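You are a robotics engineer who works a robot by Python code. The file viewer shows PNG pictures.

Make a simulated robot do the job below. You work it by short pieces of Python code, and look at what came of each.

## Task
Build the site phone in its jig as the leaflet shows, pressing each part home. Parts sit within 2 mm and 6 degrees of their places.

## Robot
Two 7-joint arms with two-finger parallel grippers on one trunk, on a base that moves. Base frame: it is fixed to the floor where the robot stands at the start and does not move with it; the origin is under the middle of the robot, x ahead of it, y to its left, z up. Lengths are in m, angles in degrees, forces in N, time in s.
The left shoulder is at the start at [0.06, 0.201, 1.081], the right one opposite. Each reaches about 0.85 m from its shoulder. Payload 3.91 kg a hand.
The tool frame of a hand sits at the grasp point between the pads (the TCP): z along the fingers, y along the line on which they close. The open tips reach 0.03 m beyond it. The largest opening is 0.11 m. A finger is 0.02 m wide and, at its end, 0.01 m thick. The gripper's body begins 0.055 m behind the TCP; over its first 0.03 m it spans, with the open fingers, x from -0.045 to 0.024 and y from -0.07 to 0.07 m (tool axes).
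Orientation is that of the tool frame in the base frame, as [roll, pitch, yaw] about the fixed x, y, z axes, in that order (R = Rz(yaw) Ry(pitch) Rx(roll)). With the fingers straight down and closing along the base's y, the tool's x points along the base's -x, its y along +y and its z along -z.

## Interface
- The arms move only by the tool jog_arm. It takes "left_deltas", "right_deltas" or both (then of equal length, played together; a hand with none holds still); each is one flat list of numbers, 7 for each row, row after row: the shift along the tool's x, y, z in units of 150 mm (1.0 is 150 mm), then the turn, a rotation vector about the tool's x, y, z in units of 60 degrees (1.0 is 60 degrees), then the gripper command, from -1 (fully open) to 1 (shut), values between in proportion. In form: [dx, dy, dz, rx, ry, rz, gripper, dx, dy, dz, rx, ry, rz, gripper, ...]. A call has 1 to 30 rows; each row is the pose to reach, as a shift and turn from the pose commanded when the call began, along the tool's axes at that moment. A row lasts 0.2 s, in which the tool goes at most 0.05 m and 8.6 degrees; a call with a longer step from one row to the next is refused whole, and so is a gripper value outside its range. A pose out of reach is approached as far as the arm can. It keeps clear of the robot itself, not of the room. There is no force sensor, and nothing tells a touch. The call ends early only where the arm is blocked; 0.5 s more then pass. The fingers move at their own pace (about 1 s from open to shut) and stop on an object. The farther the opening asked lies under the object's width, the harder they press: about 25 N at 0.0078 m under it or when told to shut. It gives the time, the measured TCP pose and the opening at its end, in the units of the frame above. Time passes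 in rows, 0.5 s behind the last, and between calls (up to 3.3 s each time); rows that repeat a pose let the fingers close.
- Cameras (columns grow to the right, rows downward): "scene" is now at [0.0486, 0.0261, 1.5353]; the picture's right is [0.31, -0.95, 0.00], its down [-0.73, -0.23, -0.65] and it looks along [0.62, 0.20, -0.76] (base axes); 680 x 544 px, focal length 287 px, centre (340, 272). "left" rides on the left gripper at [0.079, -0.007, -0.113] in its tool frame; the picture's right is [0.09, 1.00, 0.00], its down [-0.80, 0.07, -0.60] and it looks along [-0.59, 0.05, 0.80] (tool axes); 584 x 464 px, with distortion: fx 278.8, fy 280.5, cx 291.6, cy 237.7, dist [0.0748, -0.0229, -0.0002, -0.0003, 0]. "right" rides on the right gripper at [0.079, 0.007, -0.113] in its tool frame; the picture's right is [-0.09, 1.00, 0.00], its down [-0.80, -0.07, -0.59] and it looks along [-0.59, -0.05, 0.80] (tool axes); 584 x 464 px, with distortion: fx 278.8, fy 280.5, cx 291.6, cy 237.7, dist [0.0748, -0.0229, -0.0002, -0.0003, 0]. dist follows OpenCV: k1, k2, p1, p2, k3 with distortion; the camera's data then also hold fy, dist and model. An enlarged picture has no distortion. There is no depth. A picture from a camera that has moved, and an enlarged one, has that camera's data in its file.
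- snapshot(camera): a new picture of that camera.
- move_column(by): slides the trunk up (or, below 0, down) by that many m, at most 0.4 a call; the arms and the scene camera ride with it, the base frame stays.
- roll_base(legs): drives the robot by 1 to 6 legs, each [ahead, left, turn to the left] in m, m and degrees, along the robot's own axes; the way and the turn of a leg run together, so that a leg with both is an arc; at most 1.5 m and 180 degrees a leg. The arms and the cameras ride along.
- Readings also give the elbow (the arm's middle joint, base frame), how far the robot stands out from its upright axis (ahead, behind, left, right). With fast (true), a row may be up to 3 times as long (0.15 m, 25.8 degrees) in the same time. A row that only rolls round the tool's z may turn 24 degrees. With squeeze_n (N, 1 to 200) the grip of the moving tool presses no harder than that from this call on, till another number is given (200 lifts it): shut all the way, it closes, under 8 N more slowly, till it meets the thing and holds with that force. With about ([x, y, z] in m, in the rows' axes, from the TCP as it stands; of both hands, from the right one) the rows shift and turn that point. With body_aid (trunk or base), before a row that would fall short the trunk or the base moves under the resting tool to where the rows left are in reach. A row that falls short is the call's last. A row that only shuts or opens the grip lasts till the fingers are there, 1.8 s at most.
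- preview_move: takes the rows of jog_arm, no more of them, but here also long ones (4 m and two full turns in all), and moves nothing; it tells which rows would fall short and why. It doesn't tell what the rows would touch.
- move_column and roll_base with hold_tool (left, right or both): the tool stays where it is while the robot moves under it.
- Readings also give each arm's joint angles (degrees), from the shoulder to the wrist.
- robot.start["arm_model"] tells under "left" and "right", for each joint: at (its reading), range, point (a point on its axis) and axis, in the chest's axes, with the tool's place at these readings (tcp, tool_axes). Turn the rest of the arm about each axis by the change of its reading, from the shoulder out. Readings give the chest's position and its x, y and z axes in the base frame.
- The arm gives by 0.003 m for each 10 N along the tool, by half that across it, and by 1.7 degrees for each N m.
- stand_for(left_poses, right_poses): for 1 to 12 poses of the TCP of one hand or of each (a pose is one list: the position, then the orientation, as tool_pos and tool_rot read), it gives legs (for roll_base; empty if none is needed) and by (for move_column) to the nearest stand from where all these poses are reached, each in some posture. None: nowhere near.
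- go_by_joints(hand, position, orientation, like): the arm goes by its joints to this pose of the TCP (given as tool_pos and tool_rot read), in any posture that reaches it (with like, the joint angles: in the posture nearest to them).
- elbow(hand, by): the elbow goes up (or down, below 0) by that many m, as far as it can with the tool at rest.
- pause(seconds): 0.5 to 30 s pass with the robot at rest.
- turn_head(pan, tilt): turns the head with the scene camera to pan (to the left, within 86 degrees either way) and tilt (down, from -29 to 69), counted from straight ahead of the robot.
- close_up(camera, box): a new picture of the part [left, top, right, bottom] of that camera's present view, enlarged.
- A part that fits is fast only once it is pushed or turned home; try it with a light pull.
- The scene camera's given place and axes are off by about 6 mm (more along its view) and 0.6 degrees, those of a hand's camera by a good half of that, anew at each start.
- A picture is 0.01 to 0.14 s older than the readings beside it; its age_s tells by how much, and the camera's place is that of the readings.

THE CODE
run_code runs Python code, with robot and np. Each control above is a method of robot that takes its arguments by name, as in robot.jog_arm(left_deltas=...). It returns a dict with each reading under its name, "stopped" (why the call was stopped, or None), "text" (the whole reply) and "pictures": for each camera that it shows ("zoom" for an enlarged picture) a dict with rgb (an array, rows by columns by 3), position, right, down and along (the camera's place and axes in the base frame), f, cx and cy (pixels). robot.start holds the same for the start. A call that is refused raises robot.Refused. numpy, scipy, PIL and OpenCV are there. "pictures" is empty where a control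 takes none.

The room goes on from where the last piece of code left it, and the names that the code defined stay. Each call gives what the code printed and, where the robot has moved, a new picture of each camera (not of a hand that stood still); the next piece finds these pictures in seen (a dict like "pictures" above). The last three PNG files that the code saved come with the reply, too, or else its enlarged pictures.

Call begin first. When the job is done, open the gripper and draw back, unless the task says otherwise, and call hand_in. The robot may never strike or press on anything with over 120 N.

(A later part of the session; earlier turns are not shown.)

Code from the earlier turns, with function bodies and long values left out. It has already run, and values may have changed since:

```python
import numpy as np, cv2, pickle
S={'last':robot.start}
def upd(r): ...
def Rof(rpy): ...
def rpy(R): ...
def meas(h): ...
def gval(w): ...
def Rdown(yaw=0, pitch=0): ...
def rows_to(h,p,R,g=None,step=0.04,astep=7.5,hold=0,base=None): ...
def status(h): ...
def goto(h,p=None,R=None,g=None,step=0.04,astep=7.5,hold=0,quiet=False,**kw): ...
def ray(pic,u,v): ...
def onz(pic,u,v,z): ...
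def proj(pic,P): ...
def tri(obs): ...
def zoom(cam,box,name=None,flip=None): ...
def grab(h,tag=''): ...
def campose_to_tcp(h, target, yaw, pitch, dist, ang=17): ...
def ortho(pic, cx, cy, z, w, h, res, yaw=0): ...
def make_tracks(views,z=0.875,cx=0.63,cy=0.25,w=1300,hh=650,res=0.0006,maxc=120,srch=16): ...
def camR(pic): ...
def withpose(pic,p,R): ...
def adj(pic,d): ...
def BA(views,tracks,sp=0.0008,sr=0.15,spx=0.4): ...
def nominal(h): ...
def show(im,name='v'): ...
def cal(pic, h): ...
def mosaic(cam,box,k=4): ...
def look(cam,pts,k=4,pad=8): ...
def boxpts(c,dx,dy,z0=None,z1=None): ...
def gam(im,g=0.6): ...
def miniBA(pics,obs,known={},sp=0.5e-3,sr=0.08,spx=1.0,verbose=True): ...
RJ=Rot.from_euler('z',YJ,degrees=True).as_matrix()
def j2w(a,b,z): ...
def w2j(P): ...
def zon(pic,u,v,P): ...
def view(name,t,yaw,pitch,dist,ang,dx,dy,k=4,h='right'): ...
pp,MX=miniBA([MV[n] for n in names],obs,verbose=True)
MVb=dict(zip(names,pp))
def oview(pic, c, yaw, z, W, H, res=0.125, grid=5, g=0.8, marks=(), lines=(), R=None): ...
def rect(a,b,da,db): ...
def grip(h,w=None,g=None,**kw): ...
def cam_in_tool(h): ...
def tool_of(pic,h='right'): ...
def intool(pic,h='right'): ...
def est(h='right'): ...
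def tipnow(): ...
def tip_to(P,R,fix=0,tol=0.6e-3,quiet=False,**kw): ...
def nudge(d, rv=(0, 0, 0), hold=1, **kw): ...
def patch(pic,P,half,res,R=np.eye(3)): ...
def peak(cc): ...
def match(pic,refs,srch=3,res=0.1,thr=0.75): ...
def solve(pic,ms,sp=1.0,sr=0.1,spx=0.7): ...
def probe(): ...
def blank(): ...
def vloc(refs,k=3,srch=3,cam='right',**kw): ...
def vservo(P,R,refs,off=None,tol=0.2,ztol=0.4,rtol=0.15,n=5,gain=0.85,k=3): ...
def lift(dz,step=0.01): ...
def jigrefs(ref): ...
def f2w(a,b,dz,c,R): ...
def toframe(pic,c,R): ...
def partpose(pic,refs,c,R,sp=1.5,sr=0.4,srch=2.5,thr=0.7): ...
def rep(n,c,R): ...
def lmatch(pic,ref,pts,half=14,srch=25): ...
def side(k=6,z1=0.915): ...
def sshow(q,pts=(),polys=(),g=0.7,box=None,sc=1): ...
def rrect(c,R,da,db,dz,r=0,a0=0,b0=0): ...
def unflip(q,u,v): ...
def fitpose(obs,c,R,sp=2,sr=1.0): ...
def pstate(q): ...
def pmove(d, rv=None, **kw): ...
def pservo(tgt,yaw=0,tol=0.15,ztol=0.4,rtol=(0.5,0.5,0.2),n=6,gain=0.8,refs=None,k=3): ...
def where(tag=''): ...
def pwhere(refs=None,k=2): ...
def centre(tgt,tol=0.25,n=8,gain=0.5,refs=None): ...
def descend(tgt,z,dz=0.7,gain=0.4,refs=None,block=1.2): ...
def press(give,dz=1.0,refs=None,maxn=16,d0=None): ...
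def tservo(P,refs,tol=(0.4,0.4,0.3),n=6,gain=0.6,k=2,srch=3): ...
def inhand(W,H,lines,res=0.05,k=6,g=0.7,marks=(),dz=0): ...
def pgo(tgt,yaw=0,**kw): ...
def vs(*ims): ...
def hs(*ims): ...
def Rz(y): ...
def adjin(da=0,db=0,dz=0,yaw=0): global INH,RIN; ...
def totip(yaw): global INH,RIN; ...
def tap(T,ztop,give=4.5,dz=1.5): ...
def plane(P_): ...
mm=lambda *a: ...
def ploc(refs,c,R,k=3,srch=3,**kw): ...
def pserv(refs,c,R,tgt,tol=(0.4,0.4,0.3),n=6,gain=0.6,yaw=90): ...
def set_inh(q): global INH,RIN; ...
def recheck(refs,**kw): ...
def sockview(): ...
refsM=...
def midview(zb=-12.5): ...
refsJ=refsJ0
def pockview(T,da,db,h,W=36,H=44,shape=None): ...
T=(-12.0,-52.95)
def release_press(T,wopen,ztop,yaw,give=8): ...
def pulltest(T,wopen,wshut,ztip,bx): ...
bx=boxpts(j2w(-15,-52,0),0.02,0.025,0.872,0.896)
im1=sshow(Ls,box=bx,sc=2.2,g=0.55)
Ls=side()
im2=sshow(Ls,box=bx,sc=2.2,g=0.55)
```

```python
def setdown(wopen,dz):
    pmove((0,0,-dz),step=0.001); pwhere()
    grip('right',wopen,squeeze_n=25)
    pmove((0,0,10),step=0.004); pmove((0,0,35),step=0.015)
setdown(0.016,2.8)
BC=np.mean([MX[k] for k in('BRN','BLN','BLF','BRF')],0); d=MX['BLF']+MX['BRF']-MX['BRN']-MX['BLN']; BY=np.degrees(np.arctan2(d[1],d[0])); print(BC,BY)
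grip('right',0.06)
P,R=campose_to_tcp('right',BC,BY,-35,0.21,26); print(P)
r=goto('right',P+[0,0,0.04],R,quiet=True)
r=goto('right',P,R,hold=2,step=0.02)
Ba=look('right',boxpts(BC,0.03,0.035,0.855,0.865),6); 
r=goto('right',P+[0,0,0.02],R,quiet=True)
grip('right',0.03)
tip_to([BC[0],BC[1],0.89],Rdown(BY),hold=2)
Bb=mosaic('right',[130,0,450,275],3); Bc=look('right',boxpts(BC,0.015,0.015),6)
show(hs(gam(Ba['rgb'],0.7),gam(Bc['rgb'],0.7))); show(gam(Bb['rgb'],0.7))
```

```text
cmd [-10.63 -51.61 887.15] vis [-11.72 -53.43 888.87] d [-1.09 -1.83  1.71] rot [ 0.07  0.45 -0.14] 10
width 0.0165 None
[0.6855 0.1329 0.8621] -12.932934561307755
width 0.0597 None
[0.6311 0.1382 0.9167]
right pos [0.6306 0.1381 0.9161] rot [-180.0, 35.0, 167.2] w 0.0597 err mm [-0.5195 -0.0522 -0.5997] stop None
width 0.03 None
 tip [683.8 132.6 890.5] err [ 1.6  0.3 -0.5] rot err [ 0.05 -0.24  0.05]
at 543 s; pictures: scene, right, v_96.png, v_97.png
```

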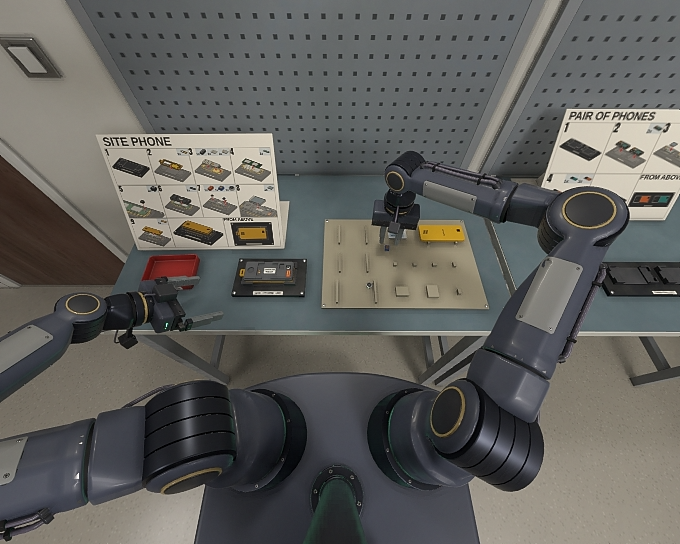

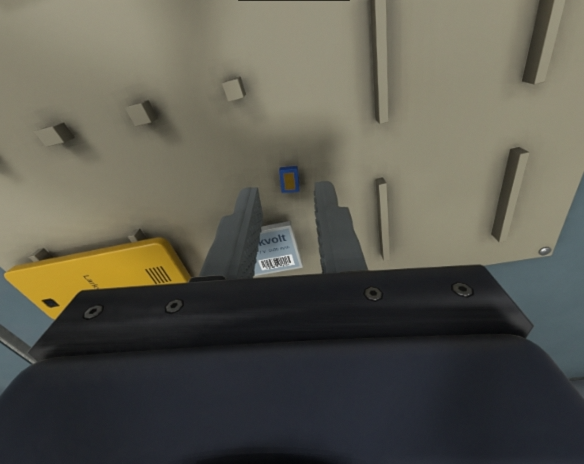

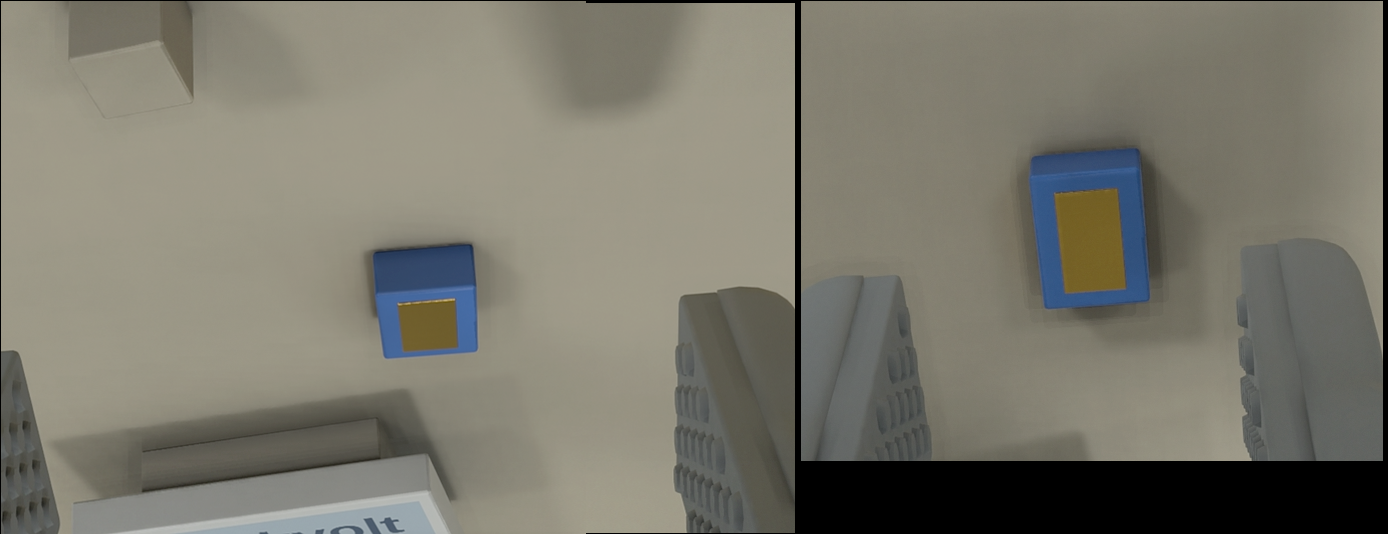

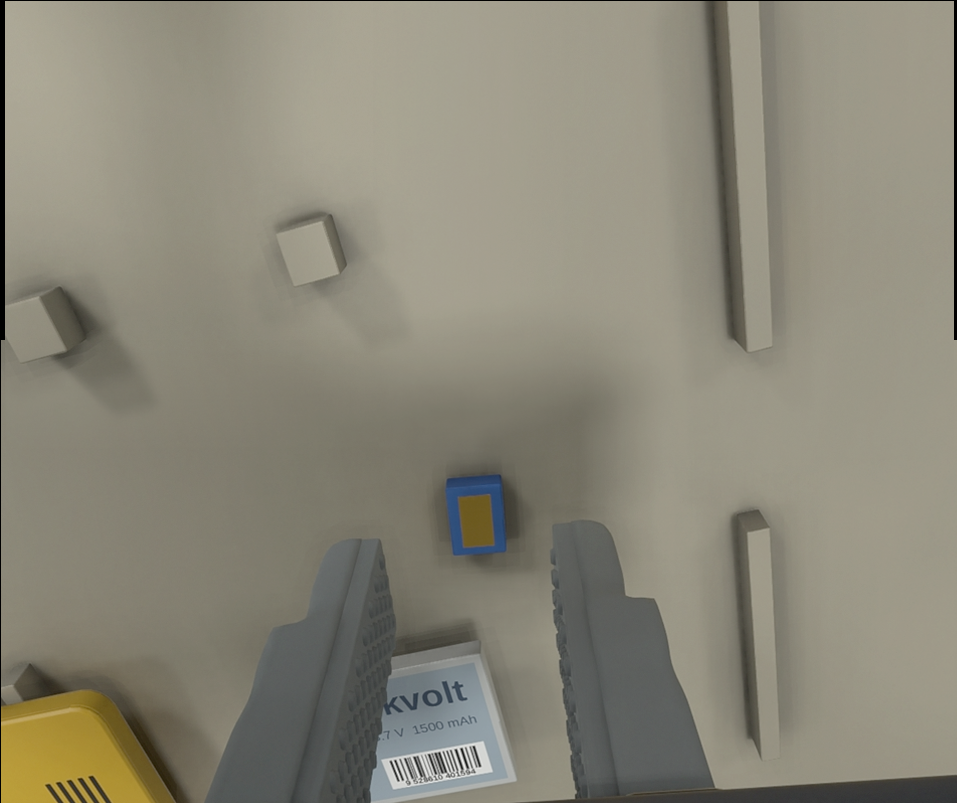

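```python
obs=dict(BRN={0:(398,303),1:(458,497),2:(500,571),3:(1273,373),4:(206,58)},BLN={0:(455,299),1:(491,494),2:(530,572),3:(1305,375),4:(211,110)},BLF={0:(458,347),1:(495,545),2:(535,622),3:(1289,435),4:(140,105)},BRF={0:(403,351),1:(463,548),2:(505,621),3:(1257,433),4:(134,54)},
p1={0:(69,59),1:(277,233)},p2={0:(161,42),1:(325,219)},p3={0:(193,101),1:(340,274)},p4={0:(105,118),1:(294,287)},batLF={1:(517,781),2:(554,855)},scr={1:(80,789),3:(764,679)})
obs.pop('scr')
(Bab,Bbb,_,_,_),BXX=miniBA([Ba,Bb,MVb['Ltop'],MVb['Rtop'],MVb['Fside']],obs,sp=[.6e-3,.6e-3]+[.1e-3]*3,sr=[.08,.08]+[.02]*3)
BC=np.mean([BXX[k] for k in('BRN','BLN','BLF','BRF')],0); d=BXX['BLF']+BXX['BRF']-BXX['BRN']-BXX['BLN']; BY=np.degrees(np.arctan2(d[1],d[0])); print(BC,BY)
print('bottom',zon(Bab,374,253,onz(Bab,376,294,BC[2])))
Bcb=withpose(Bc,Bbb['position'],camR(Bbb))
show(oview(Bcb,BC,BY,BC[2],24,26,res=0.05,lines=[rect(0,0,16,12)]))
```

```text
pose corr [[ 0.07 -0.55 -0.18  0.4  -0.19  0.06]
 [ 0.38 -0.19  0.18  0.36  0.71 -0.42]
 [-0.01  0.03  0.   -0.09 -0.03 -0.03]
 [ 0.02 -0.02 -0.02  0.09  0.06  0.  ]
 [-0.01 -0.01 -0.01  0.05 -0.04 -0.01]]
BRN [678.9 130.8 862.3] res [0.9 0.2 0.4 0.6 0.4]
BLN [680.4 137.5 862.3] res [0.7 0.7 1.2 1.  0.3]
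BLF [692.  134.9 862.3] res [0.4 0.2 0.3 0.9 0.2]
BRF [690.4 128.1 862.3] res [0.5 0.9 1.4 0.4 0.7]
p1 [621.6 117.4 866. ] res [0. 0.]
p2 [622.2 126.  866.2] res [0.6 1.4]
p3 [631.  125.2 865.9] res [0.1 0.2]
p4 [630.4 116.5 865.9] res [0.3 0.7]
batLF [751.  121.9 872.5] res [0.6 0.6]
[0.6854 0.1328 0.8623] -13.023585528026407
bottom [0.676  0.1291 0.8568]
at 543 s; pictures: v_98.png
```

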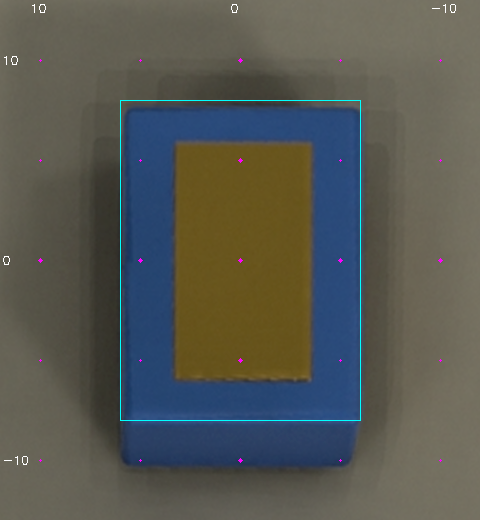

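```python
BC=BC+Rz(BY)@mm(-0.05,-0.15,-0.1)
refsB=[(Bbb,BXX[k],2.5) for k in('BRN','BLN','BLF','BRF','p1','p2','p3','p4')]+[(Bbb,onz(Bbb,u,v,0.866),3) for u,v in[(749,351),(772,348),(757,530),(40,297),(66,352),(22,362)]]+[(Bbb,onz(Bbb,460,765,0.8724),5)]
grip('right',0.022)
tip_to([BC[0],BC[1],0.867],Rdown(BY),hold=2,step=0.01)
q=tservo([BC[0],BC[1],0.866],refsB,tol=(0.6,0.6,1))
q=tservo([BC[0],BC[1],0.8593],refsB,tol=(0.6,0.5,0.3),n=8)
r=grip('right',0.004,squeeze_n=15)
q=vloc(refsB[4:],3); pt,Rt=tool_of(q)
INH=Rt.T@(BC-pt); RIN=Rt.T@Rz(BY); print(INH*1e3)
lift(0.008,0.003); lift(0.06,0.02)
pgo((11,-100,945))
T=(10.9,-33.1)
pgo((*T,905),hold=2,step=0.02)
v,cc=pwhere(k=3)
pmove((T[0]-v[0],T[1]-v[1],897-v[2]),step=0.004)
pockview(T,16,12,6)
cM,RMj=partpose(S['q'],refsM,j2w(0,0,887.9),RJ,sp=(1,1,0.3),sr=(0.05,0.05,0.7)); rep('mid',cM,RMj)
```

```text
width 0.0221 None
 tip [683.2 132.  867.6] err [ 2.2  0.7 -0.6] rot err [ 0.02 -0.2  -0.08]
 tip [684.01 131.92 867.74] err [ 1.32  0.78 -1.74] rpy [ -0.14   0.16 -12.91] n 13 res 0.18
 tip [684.92 132.52 866.84] err [ 0.41  0.19 -0.84] rpy [ -0.07   0.04 -12.91] n 13 res 0.17
 tip [684.92 132.52 866.85] err [ 0.42  0.18 -7.55] rpy [ -0.07   0.04 -12.91] n 13 res 0.15
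 tip [684.71 132.56 858.97] err [0.63 0.14 0.33] rpy [ -0.11  -0.02 -12.87] n 13 res 0.18
 tip [685.55 132.69 859.15] err [-0.21  0.02  0.15] rpy [ -0.02   0.06 -12.88] n 13 res 0.19
width 0.0111 None
[ 0.146   0.9433 26.2094]
 cmd [ 10.9 -33.1 905. ] vis [ 10.59 -34.9  905.05] d [-0.31 -1.8   0.05] rot [-0.09  0.25 -0.32] 13
 cmd [ 11.21 -31.3  896.95] vis [ 10.49 -33.79 897.67] d [-0.71 -2.5   0.71] rot [-0.03  0.23 -0.29] 13
  part: n 12 res [0.1 0.1 0.2 0.1 1.7 0.9 1.3 0.1 0.1 0.2 0.  0.2] shift [0.15 0.3  0.03] turn [-0.   -0.   -0.29]
mid [  0.15   0.3  887.93] rot [-0.   -0.   -0.29]
at 556 s; pictures: scene, right, v_99.png
```

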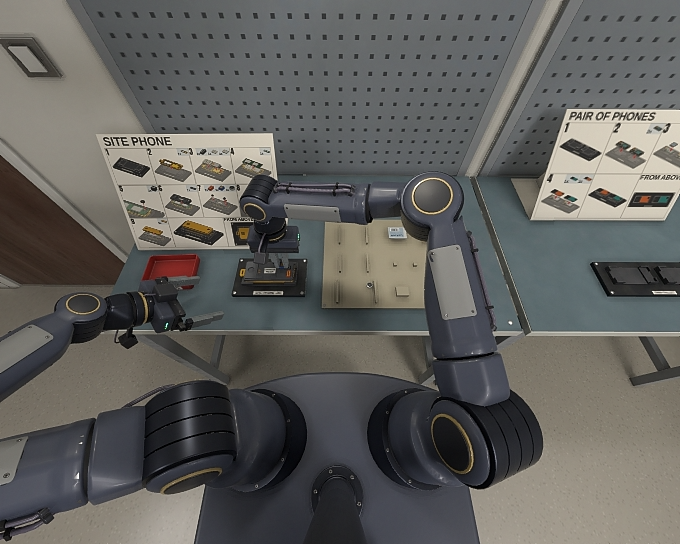

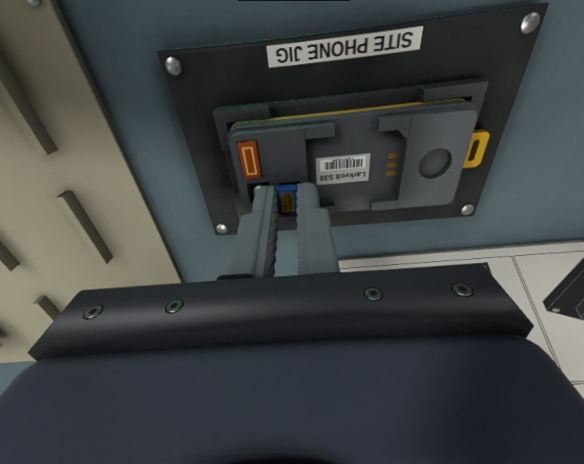

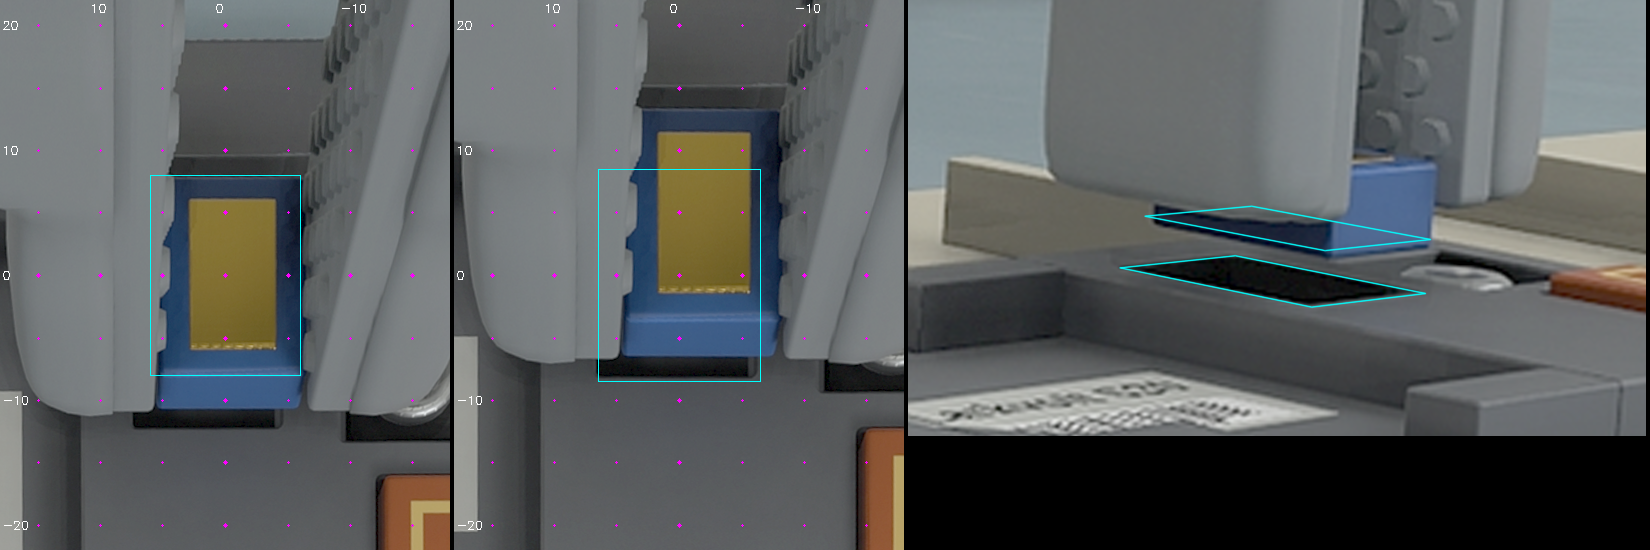

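```python
adjin(0.25,-0.6,-0.3)
T=(11.15,-33.0)
pmove((0.4,1.3,-1.5))
descend(T,895,dz=1.0)
centre(T,tol=0.3,n=6)
ok=descend(T,891.3,dz=0.8,block=1.6)
pockview(T,16,12,6)
```

```text
cmd [ 11.86 -30.6  895.15] vis [ 10.69 -32.93 896.35] d [-1.17 -2.33  1.2 ] rot [-0.09  0.26 -0.28] 13
 cmd [ 12.04 -30.6  894.15] vis [ 11.55 -33.03 895.51] d [-0.5  -2.44  1.36] rot [-0.04  0.17 -0.28] 13
 cmd [ 11.88 -30.6  893.64] vis [ 10.82 -32.1  894.53] d [-1.06 -1.51  0.89] rot [-0.05  0.2  -0.29] 13
 cmd [ 11.88 -30.6  893.64] vis [ 10.82 -32.1  894.54] d [-1.06 -1.51  0.89] rot [-0.05  0.2  -0.29] 13
 cmd [ 12.05 -31.05 893.64] vis [ 10.55 -32.15 894.66] d [-1.5  -1.1   1.02] rot [-0.04  0.21 -0.3 ] 13
 cmd [ 12.35 -31.47 893.64] vis [ 11.53 -33.29 894.8 ] d [-0.82 -1.81  1.16] rot [-0.04  0.21 -0.3 ] 13
 cmd [ 12.16 -31.33 893.64] vis [ 11.38 -32.22 895.08] d [-0.78 -0.89  1.44] rot [-0.04  0.18 -0.27] 13
 cmd [ 12.04 -31.72 893.64] vis [ 11.4  -33.46 895.11] d [-0.65 -1.74  1.46] rot [-0.07  0.22 -0.29] 13
 cmd [ 11.92 -31.49 893.64] vis [ 11.36 -33.34 895.14] d [-0.56 -1.85  1.5 ] rot [-0.08  0.21 -0.27] 13
 cmd [ 11.81 -31.32 893.64] vis [ 11.19 -32.37 894.36] d [-0.63 -1.04  0.72] rot [-0.1   0.19 -0.27] 13
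 cmd [ 11.81 -31.32 893.64] vis [ 11.19 -32.37 894.36] d [-0.63 -1.04  0.72] rot [-0.1   0.2  -0.27] 13
 cmd [ 11.81 -31.58 892.84] vis [ 11.06 -32.97 893.8 ] d [-0.75 -1.4   0.95] rot [ 0.    0.21 -0.27] 13
 cmd [ 11.81 -31.58 892.04] vis [ 11.23 -33.52 893.2 ] d [-0.58 -1.94  1.15] rot [ 0.    0.16 -0.29] 13
 cmd [ 11.81 -31.37 891.24] vis [ 11.12 -33.16 892.21] d [-0.69 -1.8   0.97] rot [-0.04  0.15 -0.29] 13
 cmd [ 11.81 -31.37 890.44] vis [ 10.99 -32.98 891.72] d [-0.82 -1.61  1.27] rot [ 0.01  0.12 -0.27] 13
 cmd [ 11.81 -31.37 890.03] vis [ 10.97 -33.19 891.71] d [-0.85 -1.82  1.68] rot [ 0.02  0.13 -0.25] 13
 cmd [ 11.81 -31.37 889.62] vis [ 10.97 -33.2  891.71] d [-0.85 -1.83  2.1 ] rot [-0.02  0.12 -0.25] 13
 cmd [ 11.81 -31.37 889.2 ] vis [ 10.98 -33.2  891.63] d [-0.83 -1.84  2.43] rot [-0.05  0.07 -0.26] 13
blocked?
 cmd [ 11.81 -31.37 889.2 ] vis [ 10.96 -33.25 891.55] d [-0.85 -1.88  2.35] rot [-0.05  0.11 -0.27] 13
at 565 s; pictures: scene, right, v_100.png
```

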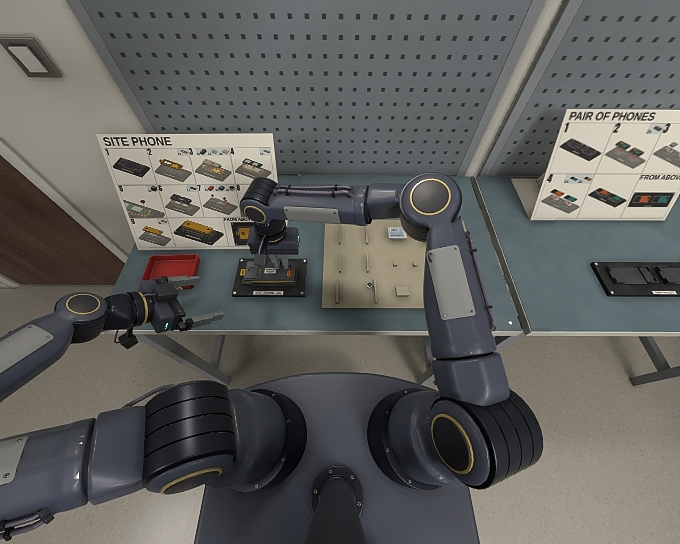

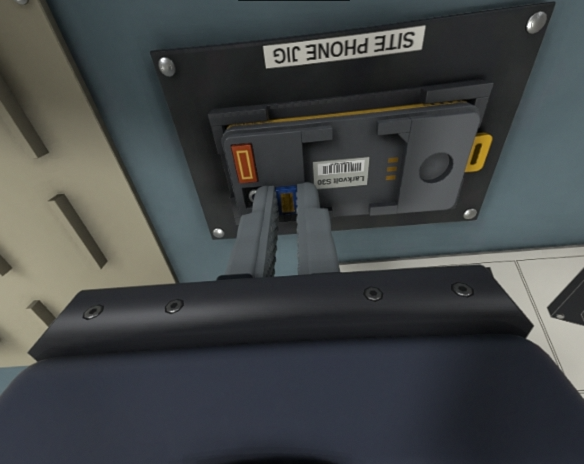

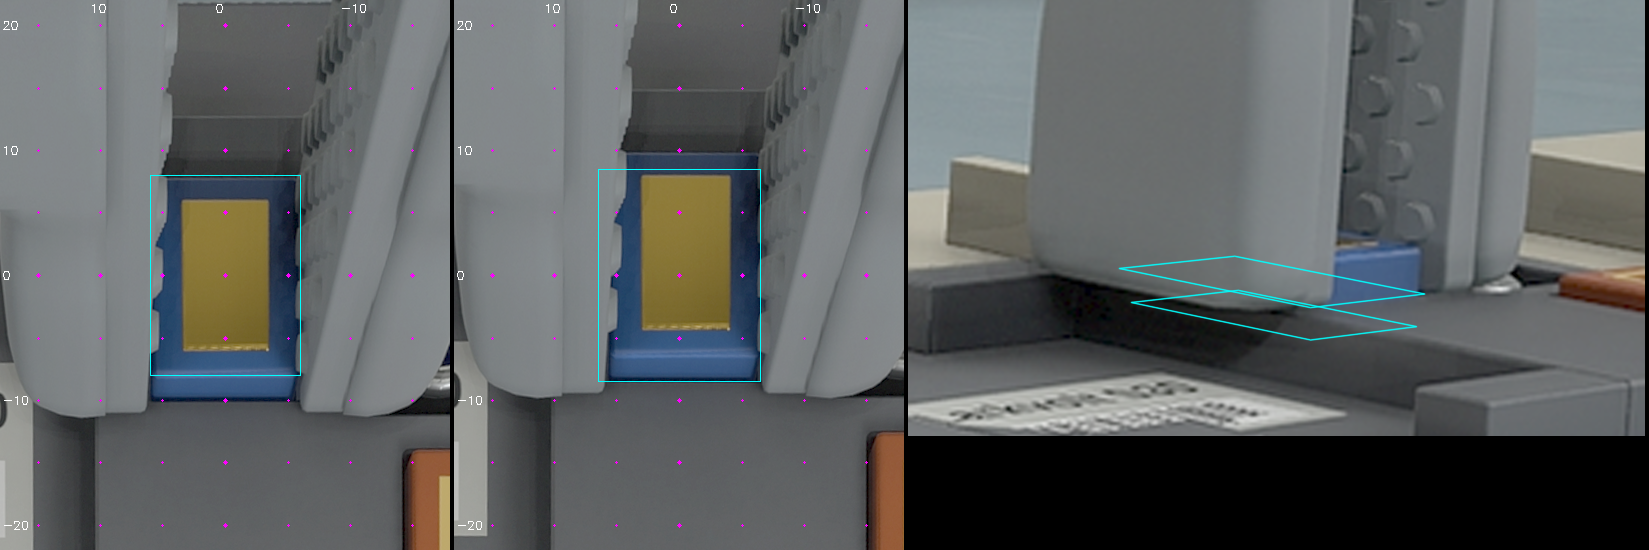

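```python
def pulltest(T,wopen,wshut,ztip,bx):
    grip('right',wopen,squeeze_n=25)
    descend(T,ztip,dz=1.0,block=1.4); centre(T,tol=0.45,n=3)
    grip('right',wshut,squeeze_n=8)
    v0,cc=pwhere()
    Ls=side(); im1=sshow(Ls,box=bx,sc=2.2,g=0.55)
    tot=0
    while tot<4.5:
        pmove((0,0,1.0),step=0.001); tot+=1; v,cc=pwhere()
        if v[2]-v0[2]>1.0: break
    Ls=side(); im2=sshow(Ls,box=bx,sc=2.2,g=0.55)
    show(hs(im1,im2)); return tot
pmove((0,0,1.3))
release_press(T,0.018,889.7,0)
tot=pulltest(T,0.018,0.004,888.6,boxpts(j2w(-5,-40,0),0.025,0.028,0.872,0.896))
```

```text
width 0.0184 None
width 0.0 None
 cmd [ 11.71 -31.35 896.71] vis [ 11.7  -34.   897.75] d [-0.01 -2.65  1.04] rot [-0.02  0.36 -0.08] 14
 cmd [ 11.16 -30.35 890.66] vis [ 11.22 -32.54 892.  ] d [ 0.06 -2.2   1.34] rot [-0.03  0.34 -0.07] 14
 cmd [ 11.16 -30.35 889.16] vis [ 11.4  -32.39 891.01] d [ 0.24 -2.04  1.85] rot [-0.06  0.35 -0.07] 14
 cmd [ 11.16 -30.35 887.66] vis [ 11.36 -32.4  890.06] d [ 0.2  -2.05  2.4 ] rot [-0.02  0.3  -0.07] 14
 cmd [ 11.16 -30.35 886.16] vis [ 11.43 -32.51 890.2 ] d [ 0.27 -2.16  4.04] rot [ 0.01  0.18 -0.1 ] 14
 cmd [ 11.16 -30.35 884.66] vis [ 11.49 -32.24 890.14] d [ 0.33 -1.89  5.48] rot [-0.08  0.25 -0.11] 14
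 cmd [ 11.16 -30.35 883.16] vis [ 11.42 -32.17 890.06] d [ 0.26 -1.82  6.9 ] rot [ 0.04  0.09 -0.12] 14
 cmd [ 11.16 -30.35 881.66] vis [ 11.37 -32.14 890.  ] d [ 0.21 -1.79  8.34] rot [ 0.08  0.04 -0.13] 14
 cmd [ 11.16 -30.35 880.16] vis [ 11.35 -32.14 889.92] d [ 0.19 -1.79  9.76] rot [ 0.09  0.02 -0.13] 14
width 0.0179 None
 cmd [ 11.16 -30.35 893.92] vis [ 11.27 -32.04 895.09] d [ 0.11 -1.69  1.16] rot [-0.08  0.4  -0.06] 13
 cmd [ 11.16 -30.73 892.92] vis [ 11.16 -32.05 894.11] d [ 0.   -1.32  1.19] rot [-0.1   0.34 -0.08] 13
 cmd [ 11.16 -31.11 891.92] vis [ 11.69 -33.19 893.01] d [ 0.53 -2.08  1.09] rot [-0.11  0.33 -0.09] 13
 cmd [ 10.94 -31.11 890.92] vis [ 11.77 -33.67 891.86] d [ 0.83 -2.55  0.94] rot [-0.1   0.42 -0.07] 13
 cmd [ 10.69 -30.85 889.92] vis [ 11.58 -33.23 891.38] d [ 0.88 -2.39  1.46] rot [-0.1   0.43 -0.06] 13
 cmd [ 10.52 -30.75 888.92] vis [ 10.42 -32.33 890.62] d [-0.1  -1.57  1.7 ] rot [-0.05  0.34 -0.07] 13
 cmd [ 10.82 -31.02 887.92] vis [ 11.31 -32.38 889.25] d [ 0.49 -1.36  1.33] rot [-0.11  0.42 -0.08] 13
 cmd [ 10.82 -31.27 887.27] vis [ 11.28 -32.42 888.97] d [ 0.46 -1.15  1.7 ] rot [-0.1   0.41 -0.08] 13
 cmd [ 10.82 -31.5  886.9 ] vis [ 11.26 -32.45 888.89] d [ 0.44 -0.95  1.99] rot [-0.05  0.37 -0.08] 13
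 cmd [ 10.82 -31.72 886.61] vis [ 11.22 -32.78 888.82] d [ 0.41 -1.06  2.2 ] rot [ 0.1   0.24 -0.06] 13
 cmd [ 10.82 -31.72 886.61] vis [ 11.22 -32.78 888.81] d [ 0.41 -1.06  2.2 ] rot [ 0.1   0.24 -0.06] 13
width 0.0116 None
 cmd [ 10.82 -31.72 886.61] vis [ 11.31 -33.06 888.84] d [ 0.49 -1.34  2.23] rot [ 0.07 -0.04  0.07] 13
 cmd [ 10.82 -31.72 887.61] vis [ 11.33 -33.06 888.85] d [ 0.52 -1.33  1.24] rot [0.05 0.05 0.08] 13
 cmd [ 10.82 -31.72 888.61] vis [ 10.42 -33.29 889.74] d [-0.4  -1.57  1.13] rot [-0.05  0.11  0.12] 13
 cmd [ 10.82 -31.72 889.61] vis [ 10.6  -33.18 890.01] d [-0.21 -1.45  0.4 ] rot [-0.04  0.11  0.12] 13
at 585 s; pictures: scene, v_101.png
```

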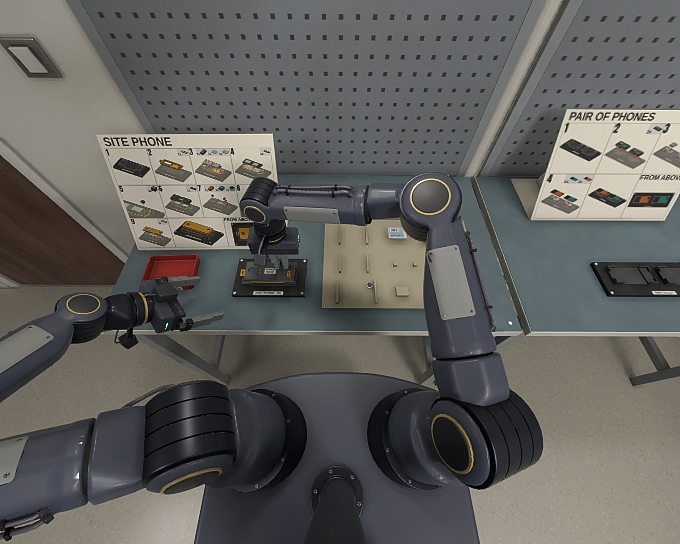

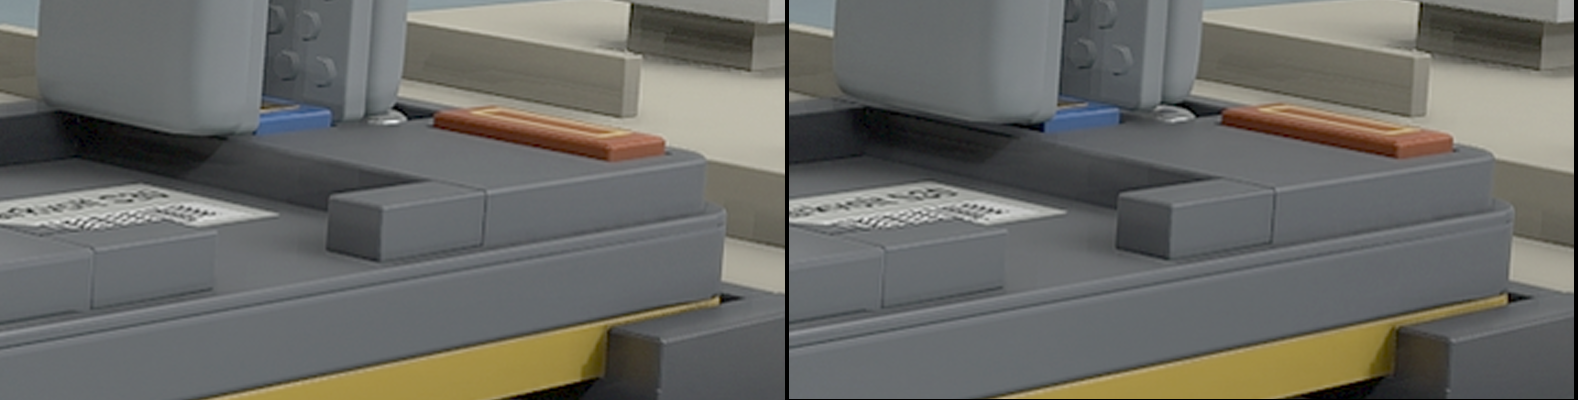

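```python
setdown(0.018,2.0)
SC=MX['spk'].copy()
grip('right',0.06)
P,R=campose_to_tcp('right',SC,-4.7,-30,0.21,26); print(P)
r=goto('right',P+[0,0,0.04],R,quiet=True)
r=goto('right',P,R,hold=2,step=0.02)
Sa=look('right',boxpts(SC,0.03,0.035,0.855,0.865),6); 
r=goto('right',P+[0,0,0.03],R,quiet=True)
grip('right',0.03)
tip_to([SC[0],SC[1],0.92],Rdown(-94.7),quiet=True)
tip_to([SC[0],SC[1],0.89],Rdown(-94.7),hold=2)
Sb=mosaic('right',[130,0,450,275],3); Sc=look('right',boxpts(SC,0.015,0.015),6)
show(hs(gam(Sa['rgb'],0.7),gam(Sc['rgb'],0.7))); show(gam(Sb['rgb'],0.7))
```

```text
cmd [ 10.82 -31.72 887.61] vis [ 10.55 -33.25 888.99] d [-0.26 -1.53  1.37] rot [0.05 0.1  0.11] 13
width 0.0182 None
width 0.0598 None
[0.5167 0.198  0.9214]
right pos [0.5162 0.1982 0.9235] rot [179.8, 29.8, 175.1] w 0.0598 err mm [-0.5494  0.1661  2.0859] stop None
width 0.0298 None
 tip [565.1 200.1 890.2] err [ 1.3  0.9 -0.2] rot err [-0.04 -0.12 -0.12]
at 600 s; pictures: scene, right, v_102.png, v_103.png
```

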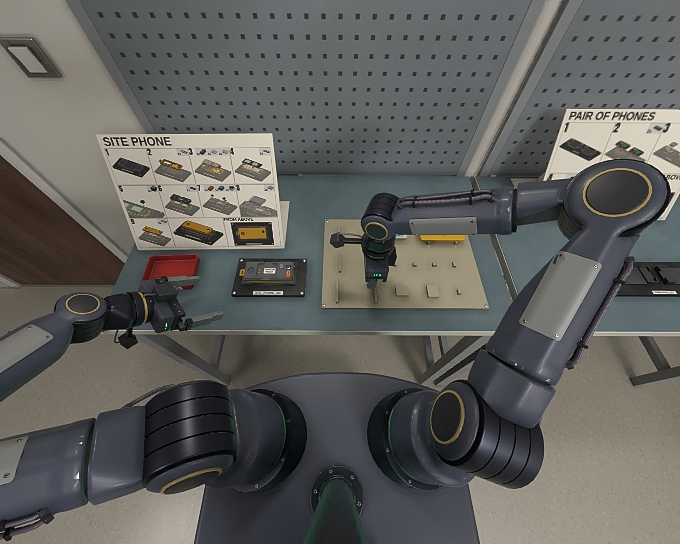

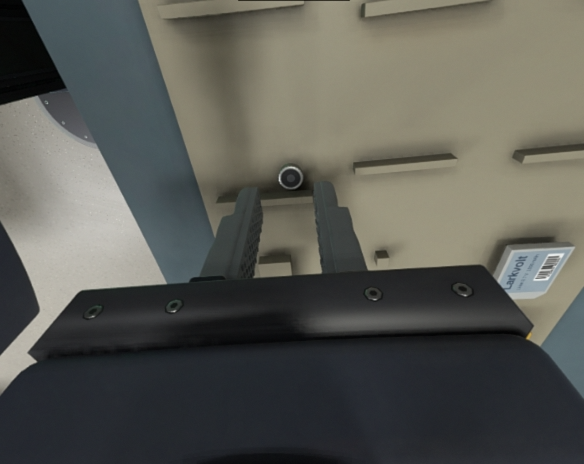

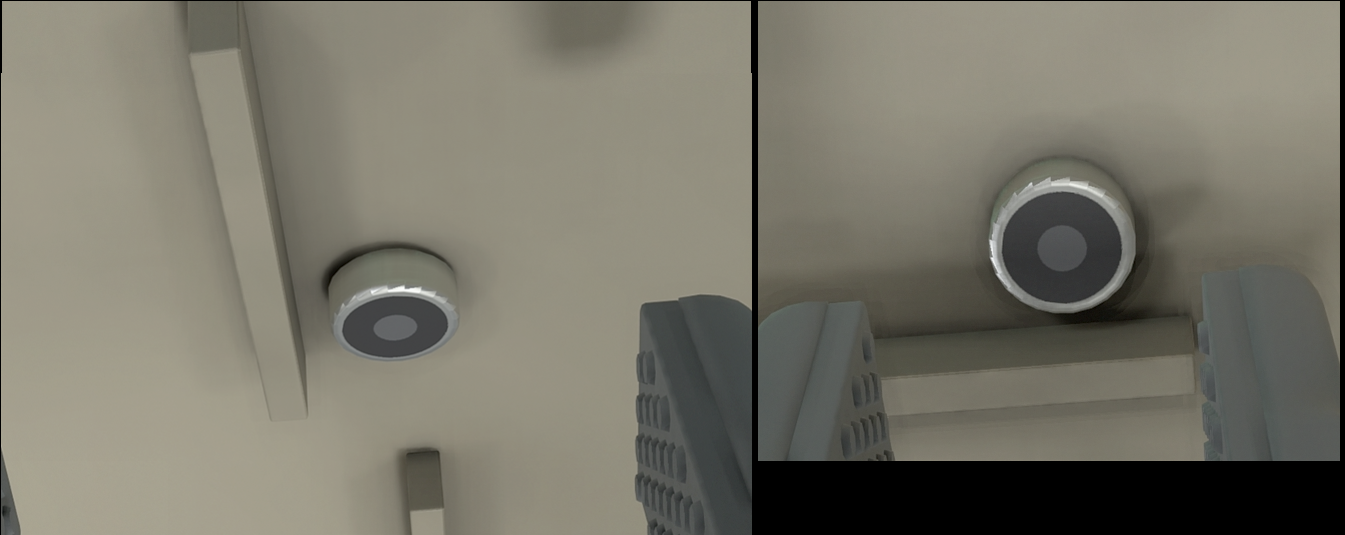

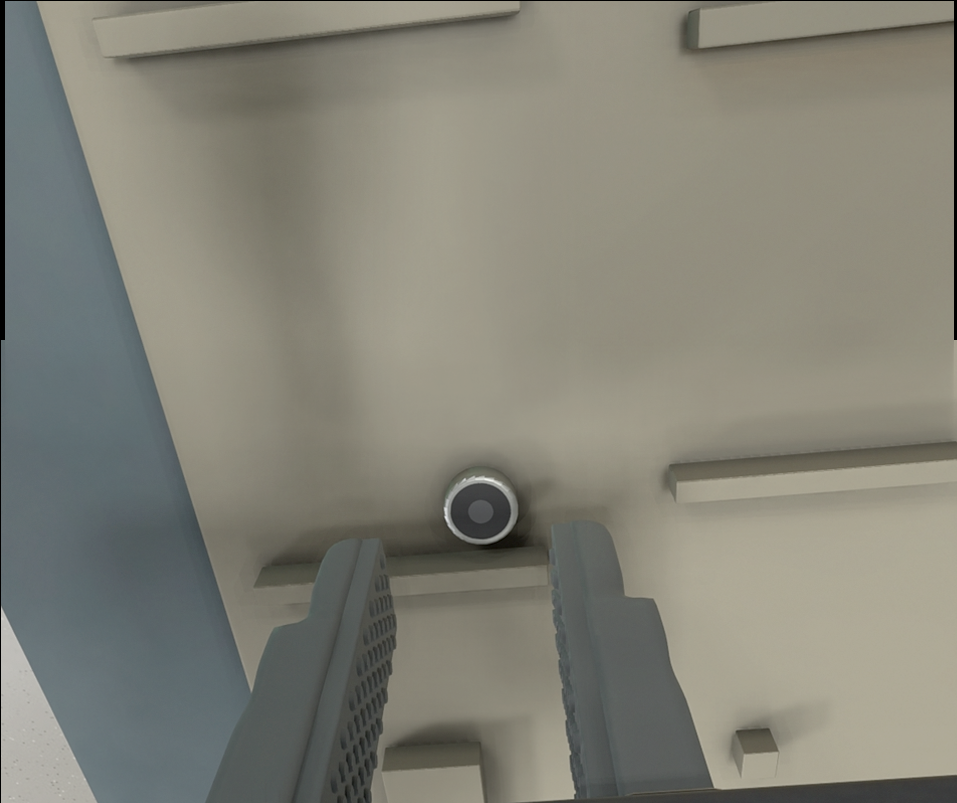

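```python
obs=dict(spk={0:(395,327),1:(481,511),2:(768,407),3:(1398,372)},rFL={0:(307,416),1:(547,565),2:(716,489),3:(1333,450)},rFR={0:(270,419),1:(548,584),2:(692,491),3:(1311,452)},
rNL={0:(240,49),1:(254,587),2:(595,103),3:(1388,70)},rNR={0:(191,53),2:(559,107),3:(1362,72)},fNL={0:(443,508),1:(676,481)},fNR={0:(412,510),1:(678,503)},oNR={1:(104,57)},)
obs.pop('oNR')
(Sab,Sbb,_,_),SX=miniBA([Sa,Sb,MVb['Lfront'],MVb['Ntop']],obs,sp=[.6e-3,.6e-3]+[.1e-3]*2,sr=[.08,.08]+[.02]*2)
SC=SX['spk'].copy(); Scb=withpose(Sc,Sbb['position'],camR(Sbb))
print('rail offset',(Rz(-4.7).T@(SX['rFL']-SC))*1e3,'bottom',zon(Sab,392,248,SC+Rz(-4.7)@mm(-8,0,0)))
show(oview(Scb,SC,-4.7,SC[2],32,26,res=0.05,lines=[rect(0,0,16,16)]))
```

```text
pose corr [[ 0.81 -1.3  -0.48  0.57  0.92  0.15]
 [-0.41 -0.94 -0.02  0.76 -0.31 -0.34]
 [-0.06  0.03 -0.01 -0.05 -0.11 -0.08]
 [ 0.02  0.02  0.02 -0.07  0.01  0.1 ]]
spk [566.5 201.  862.2] res [0.2 0.7 1.2 0.7]
rFL [579.  187.6 865.5] res [0.2 0.2 0.3 0.4]
rFR [578.6 183.  865.5] res [1.1 0.2 1.4 0.5]
rNL [513.7 193.  865.4] res [0.3 0.2 0.6 0.9]
rNR [513.3 188.3 865.4] res [0.2 0.4 1.1]
fNL [607.5 202.5 865.8] res [0.3 0.5]
fNR [607.7 197.8 865.5] res [0.8 1.3]
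rail offset [ 13.5904 -12.2927   3.3027] bottom [0.5585 0.202  0.8565]
at 600 s; pictures: v_104.png
```

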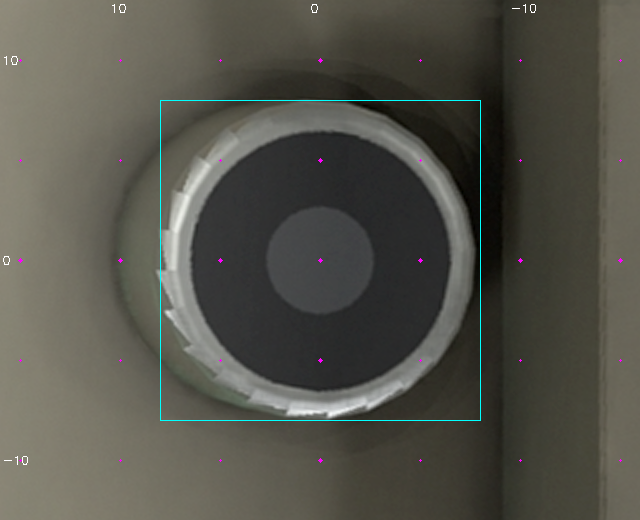

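```python
refsS=[(Sbb,SC,9)]+[(Sbb,SX[k],3) for k in('fNL','fNR')]+[(Sbb,onz(Sbb,u,v,0.8657),3) for u,v in[(104,57),(520,12),(698,48),(700,10),(750,752),(778,750),(480,766)]]
G=SC+Rz(-4.7)@mm(0,1.5,0)
grip('right',0.025)
tip_to([G[0],G[1],0.871],Rdown(-94.7),hold=2,step=0.01)
q=tservo([G[0],G[1],0.868],refsS,tol=(0.6,0.6,1))
q=tservo([G[0],G[1],0.859],refsS,tol=(0.5,0.7,0.3),n=8)
r=grip('right',0.008,squeeze_n=15)
q=vloc(refsS,3); pt,Rt=tool_of(q)
INH=Rt.T@(SC-pt); RIN=Rdown(0).T; print(INH*1e3)
lift(0.012,0.003); lift(0.06,0.02)
pgo((0,-150,945),yaw=-45)
T=(0.3,47.3)
pgo((*T,940))
pgo((*T,905),hold=2,step=0.02)
v,cc=pwhere(k=3)
pmove((T[0]-v[0],T[1]-v[1],897-v[2]),step=0.004)
pockview(T,16,16,6,shape=8)
cM,RMj=partpose(vloc(refsJ,4),refsM,j2w(0,0,887.9),RJ,sp=(1,1,0.3),sr=(0.05,0.05,0.7)); rep('mid',cM,RMj); print(w2j(f2w(0,47.1,0,cM,RMj)))
```

```text
width 0.0246 None
 tip [565.4 201.5 870.6] err [1.2 1.  0.4] rot err [ 0.02 -0.22 -0.2 ]
 tip [565.37 201.63 871.5 ] err [ 1.25  0.86 -3.5 ] rpy [ -0.27  -0.05 -94.5 ] n 5 res 0.14
 tip [566.32 202.29 868.92] err [ 0.3   0.2  -0.92] rpy [ -0.35   0.01 -94.55] n 5 res 0.15
 tip [566.32 202.28 868.88] err [ 0.29  0.21 -9.88] rpy [ -0.35   0.01 -94.55] n 5 res 0.11
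 tip [565.7  202.62 860.39] err [ 0.91 -0.12 -1.39] rpy [ -0.36  -0.08 -94.53] n 5 res 0.28
 tip [566.63 202.77 859.59] err [-0.01 -0.27 -0.59] rpy [ -0.35  -0.07 -94.54] n 5 res 0.27
 tip [566.44 202.42 858.84] err [0.17 0.07 0.16] rpy [ -0.27  -0.03 -94.54] n 5 res 0.27
width 0.0149 None
[-1.3433  0.4266 25.5749]
 cmd [  0.3  47.3 905. ] vis [ -0.28  46.57 906.18] d [-0.58 -0.73  1.18] rot [ 0.01  0.27 -0.02] 13
 cmd [  0.88  48.03 895.82] vis [  0.62  46.53 897.34] d [-0.26 -1.5   1.53] rot [-0.02  0.27 -0.05] 12
  part: n 14 res [0.1 0.1 0.2 0.2 2.1 1.4 0.5 0.4 1.3 1.6 0.1 0.1 0.1 0.1] shift [-0.33  0.54  0.06] turn [ 0.    0.   -0.23]
mid [ -0.33   0.54 887.96] rot [ 0.    0.   -0.23]
[ -0.1486  47.6418 887.962 ]
at 614 s; pictures: scene, right, v_105.png
```

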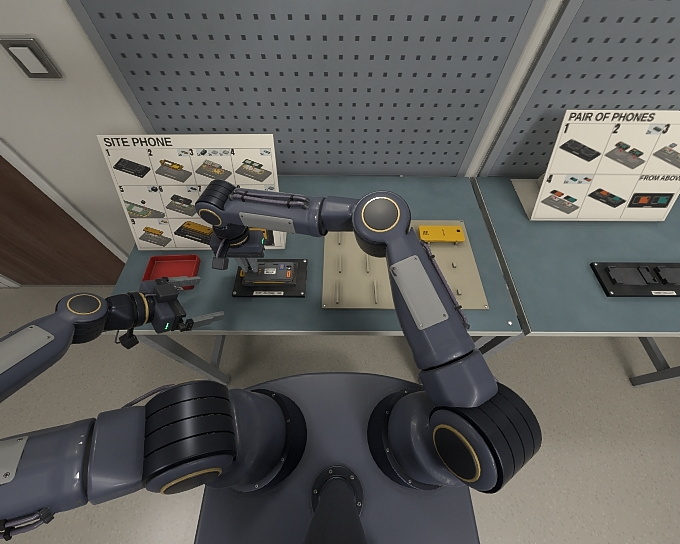

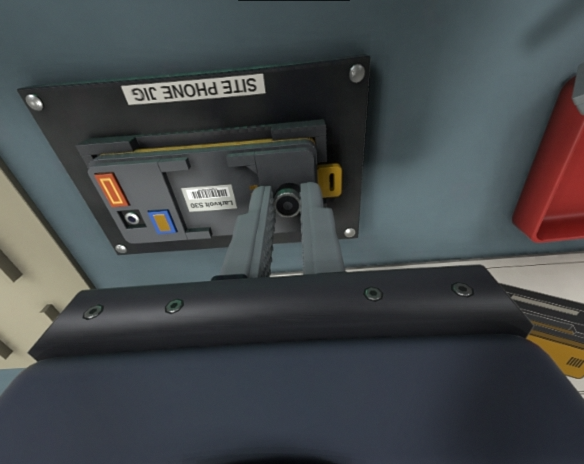

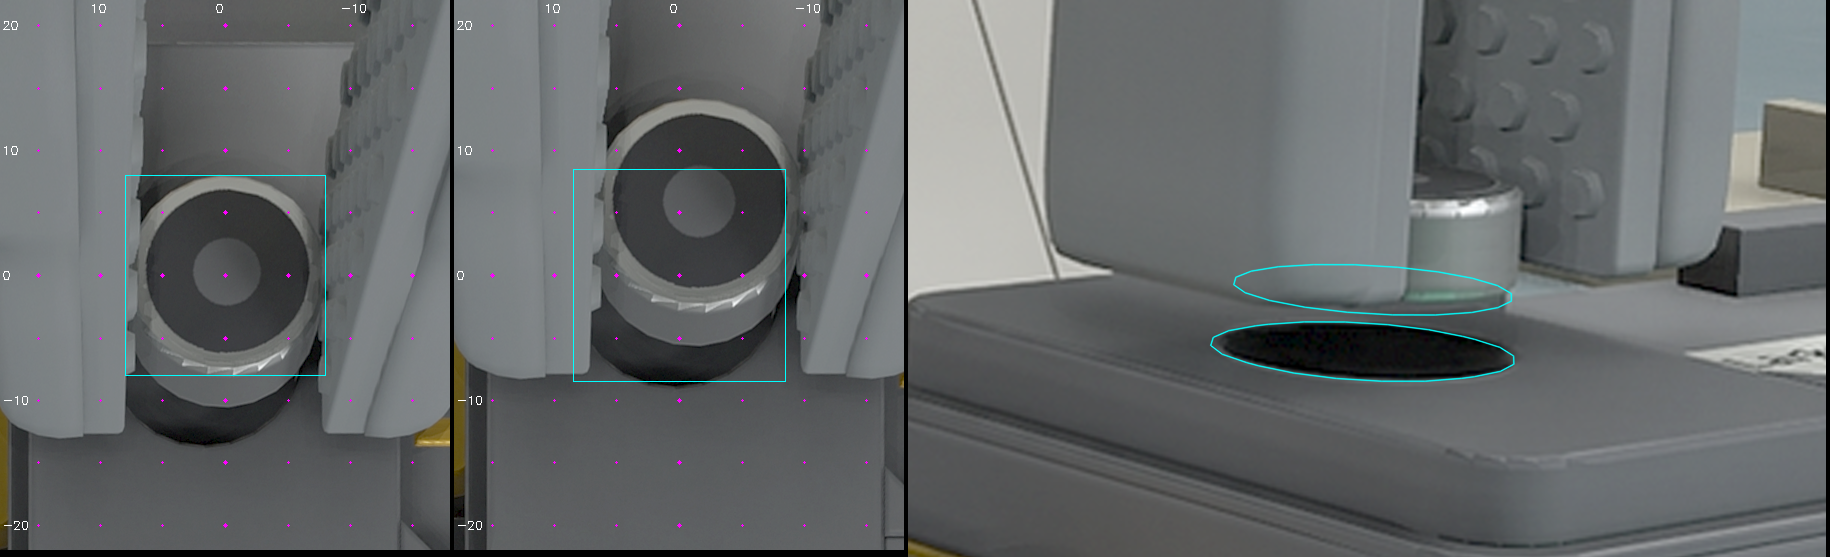

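```python
adjin(-0.03,-0.18,0.5)
T=(-0.15,47.6)
pmove((-0.7,1.2,-1.5))
descend(T,895,dz=1.0)
centre(T,tol=0.25,n=8)
ok=descend(T,892.6,dz=0.7,block=1.5)
pockview(T,16,16,6,shape=8)
```

```text
cmd [  0.15  49.05 894.82] vis [ -0.55  47.5  896.09] d [-0.7  -1.55  1.28] rot [ 0.03  0.21 -0.05] 11
 cmd [  0.31  49.05 893.82] vis [  0.07  47.41 895.62] d [-0.24 -1.65  1.8 ] rot [-0.02  0.25 -0.04] 11
 cmd [  0.22  49.05 893.2 ] vis [ -0.23  47.52 894.58] d [-0.45 -1.54  1.39] rot [-0.05  0.2  -0.06] 5
 cmd [  0.22  49.05 893.2 ] vis [ -0.23  47.52 894.58] d [-0.45 -1.54  1.39] rot [-0.05  0.2  -0.06] 5
 cmd [  0.22  49.05 893.2 ] vis [ -0.23  47.52 894.59] d [-0.45 -1.53  1.39] rot [-0.05  0.2  -0.06] 5
 cmd [  0.22  49.05 892.5 ] vis [ -0.49  47.35 894.19] d [-0.71 -1.7   1.7 ] rot [-0.06  0.23 -0.06] 6
 cmd [  0.36  49.15 891.8 ] vis [ -0.52  47.42 893.79] d [-0.88 -1.73  1.99] rot [-0.06  0.17 -0.06] 11
 cmd [  0.5   49.15 891.1 ] vis [  0.16  47.26 893.22] d [-0.34 -1.89  2.12] rot [ 0.06  0.23 -0.03] 9
 cmd [  0.38  49.29 890.48] vis [  0.13  47.26 893.18] d [-0.25 -2.02  2.71] rot [ 0.06  0.17 -0.01] 9
 cmd [  0.27  49.42 889.89] vis [  0.13  47.32 893.14] d [-0.14 -2.1   3.24] rot [-0.02  0.16 -0.03] 9
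blocked?
 cmd [  0.27  49.42 889.89] vis [  0.11  47.3  893.1 ] d [-0.15 -2.12  3.21] rot [-0.04  0.21 -0.03] 11
at 619 s; pictures: scene, right, v_106.png
```

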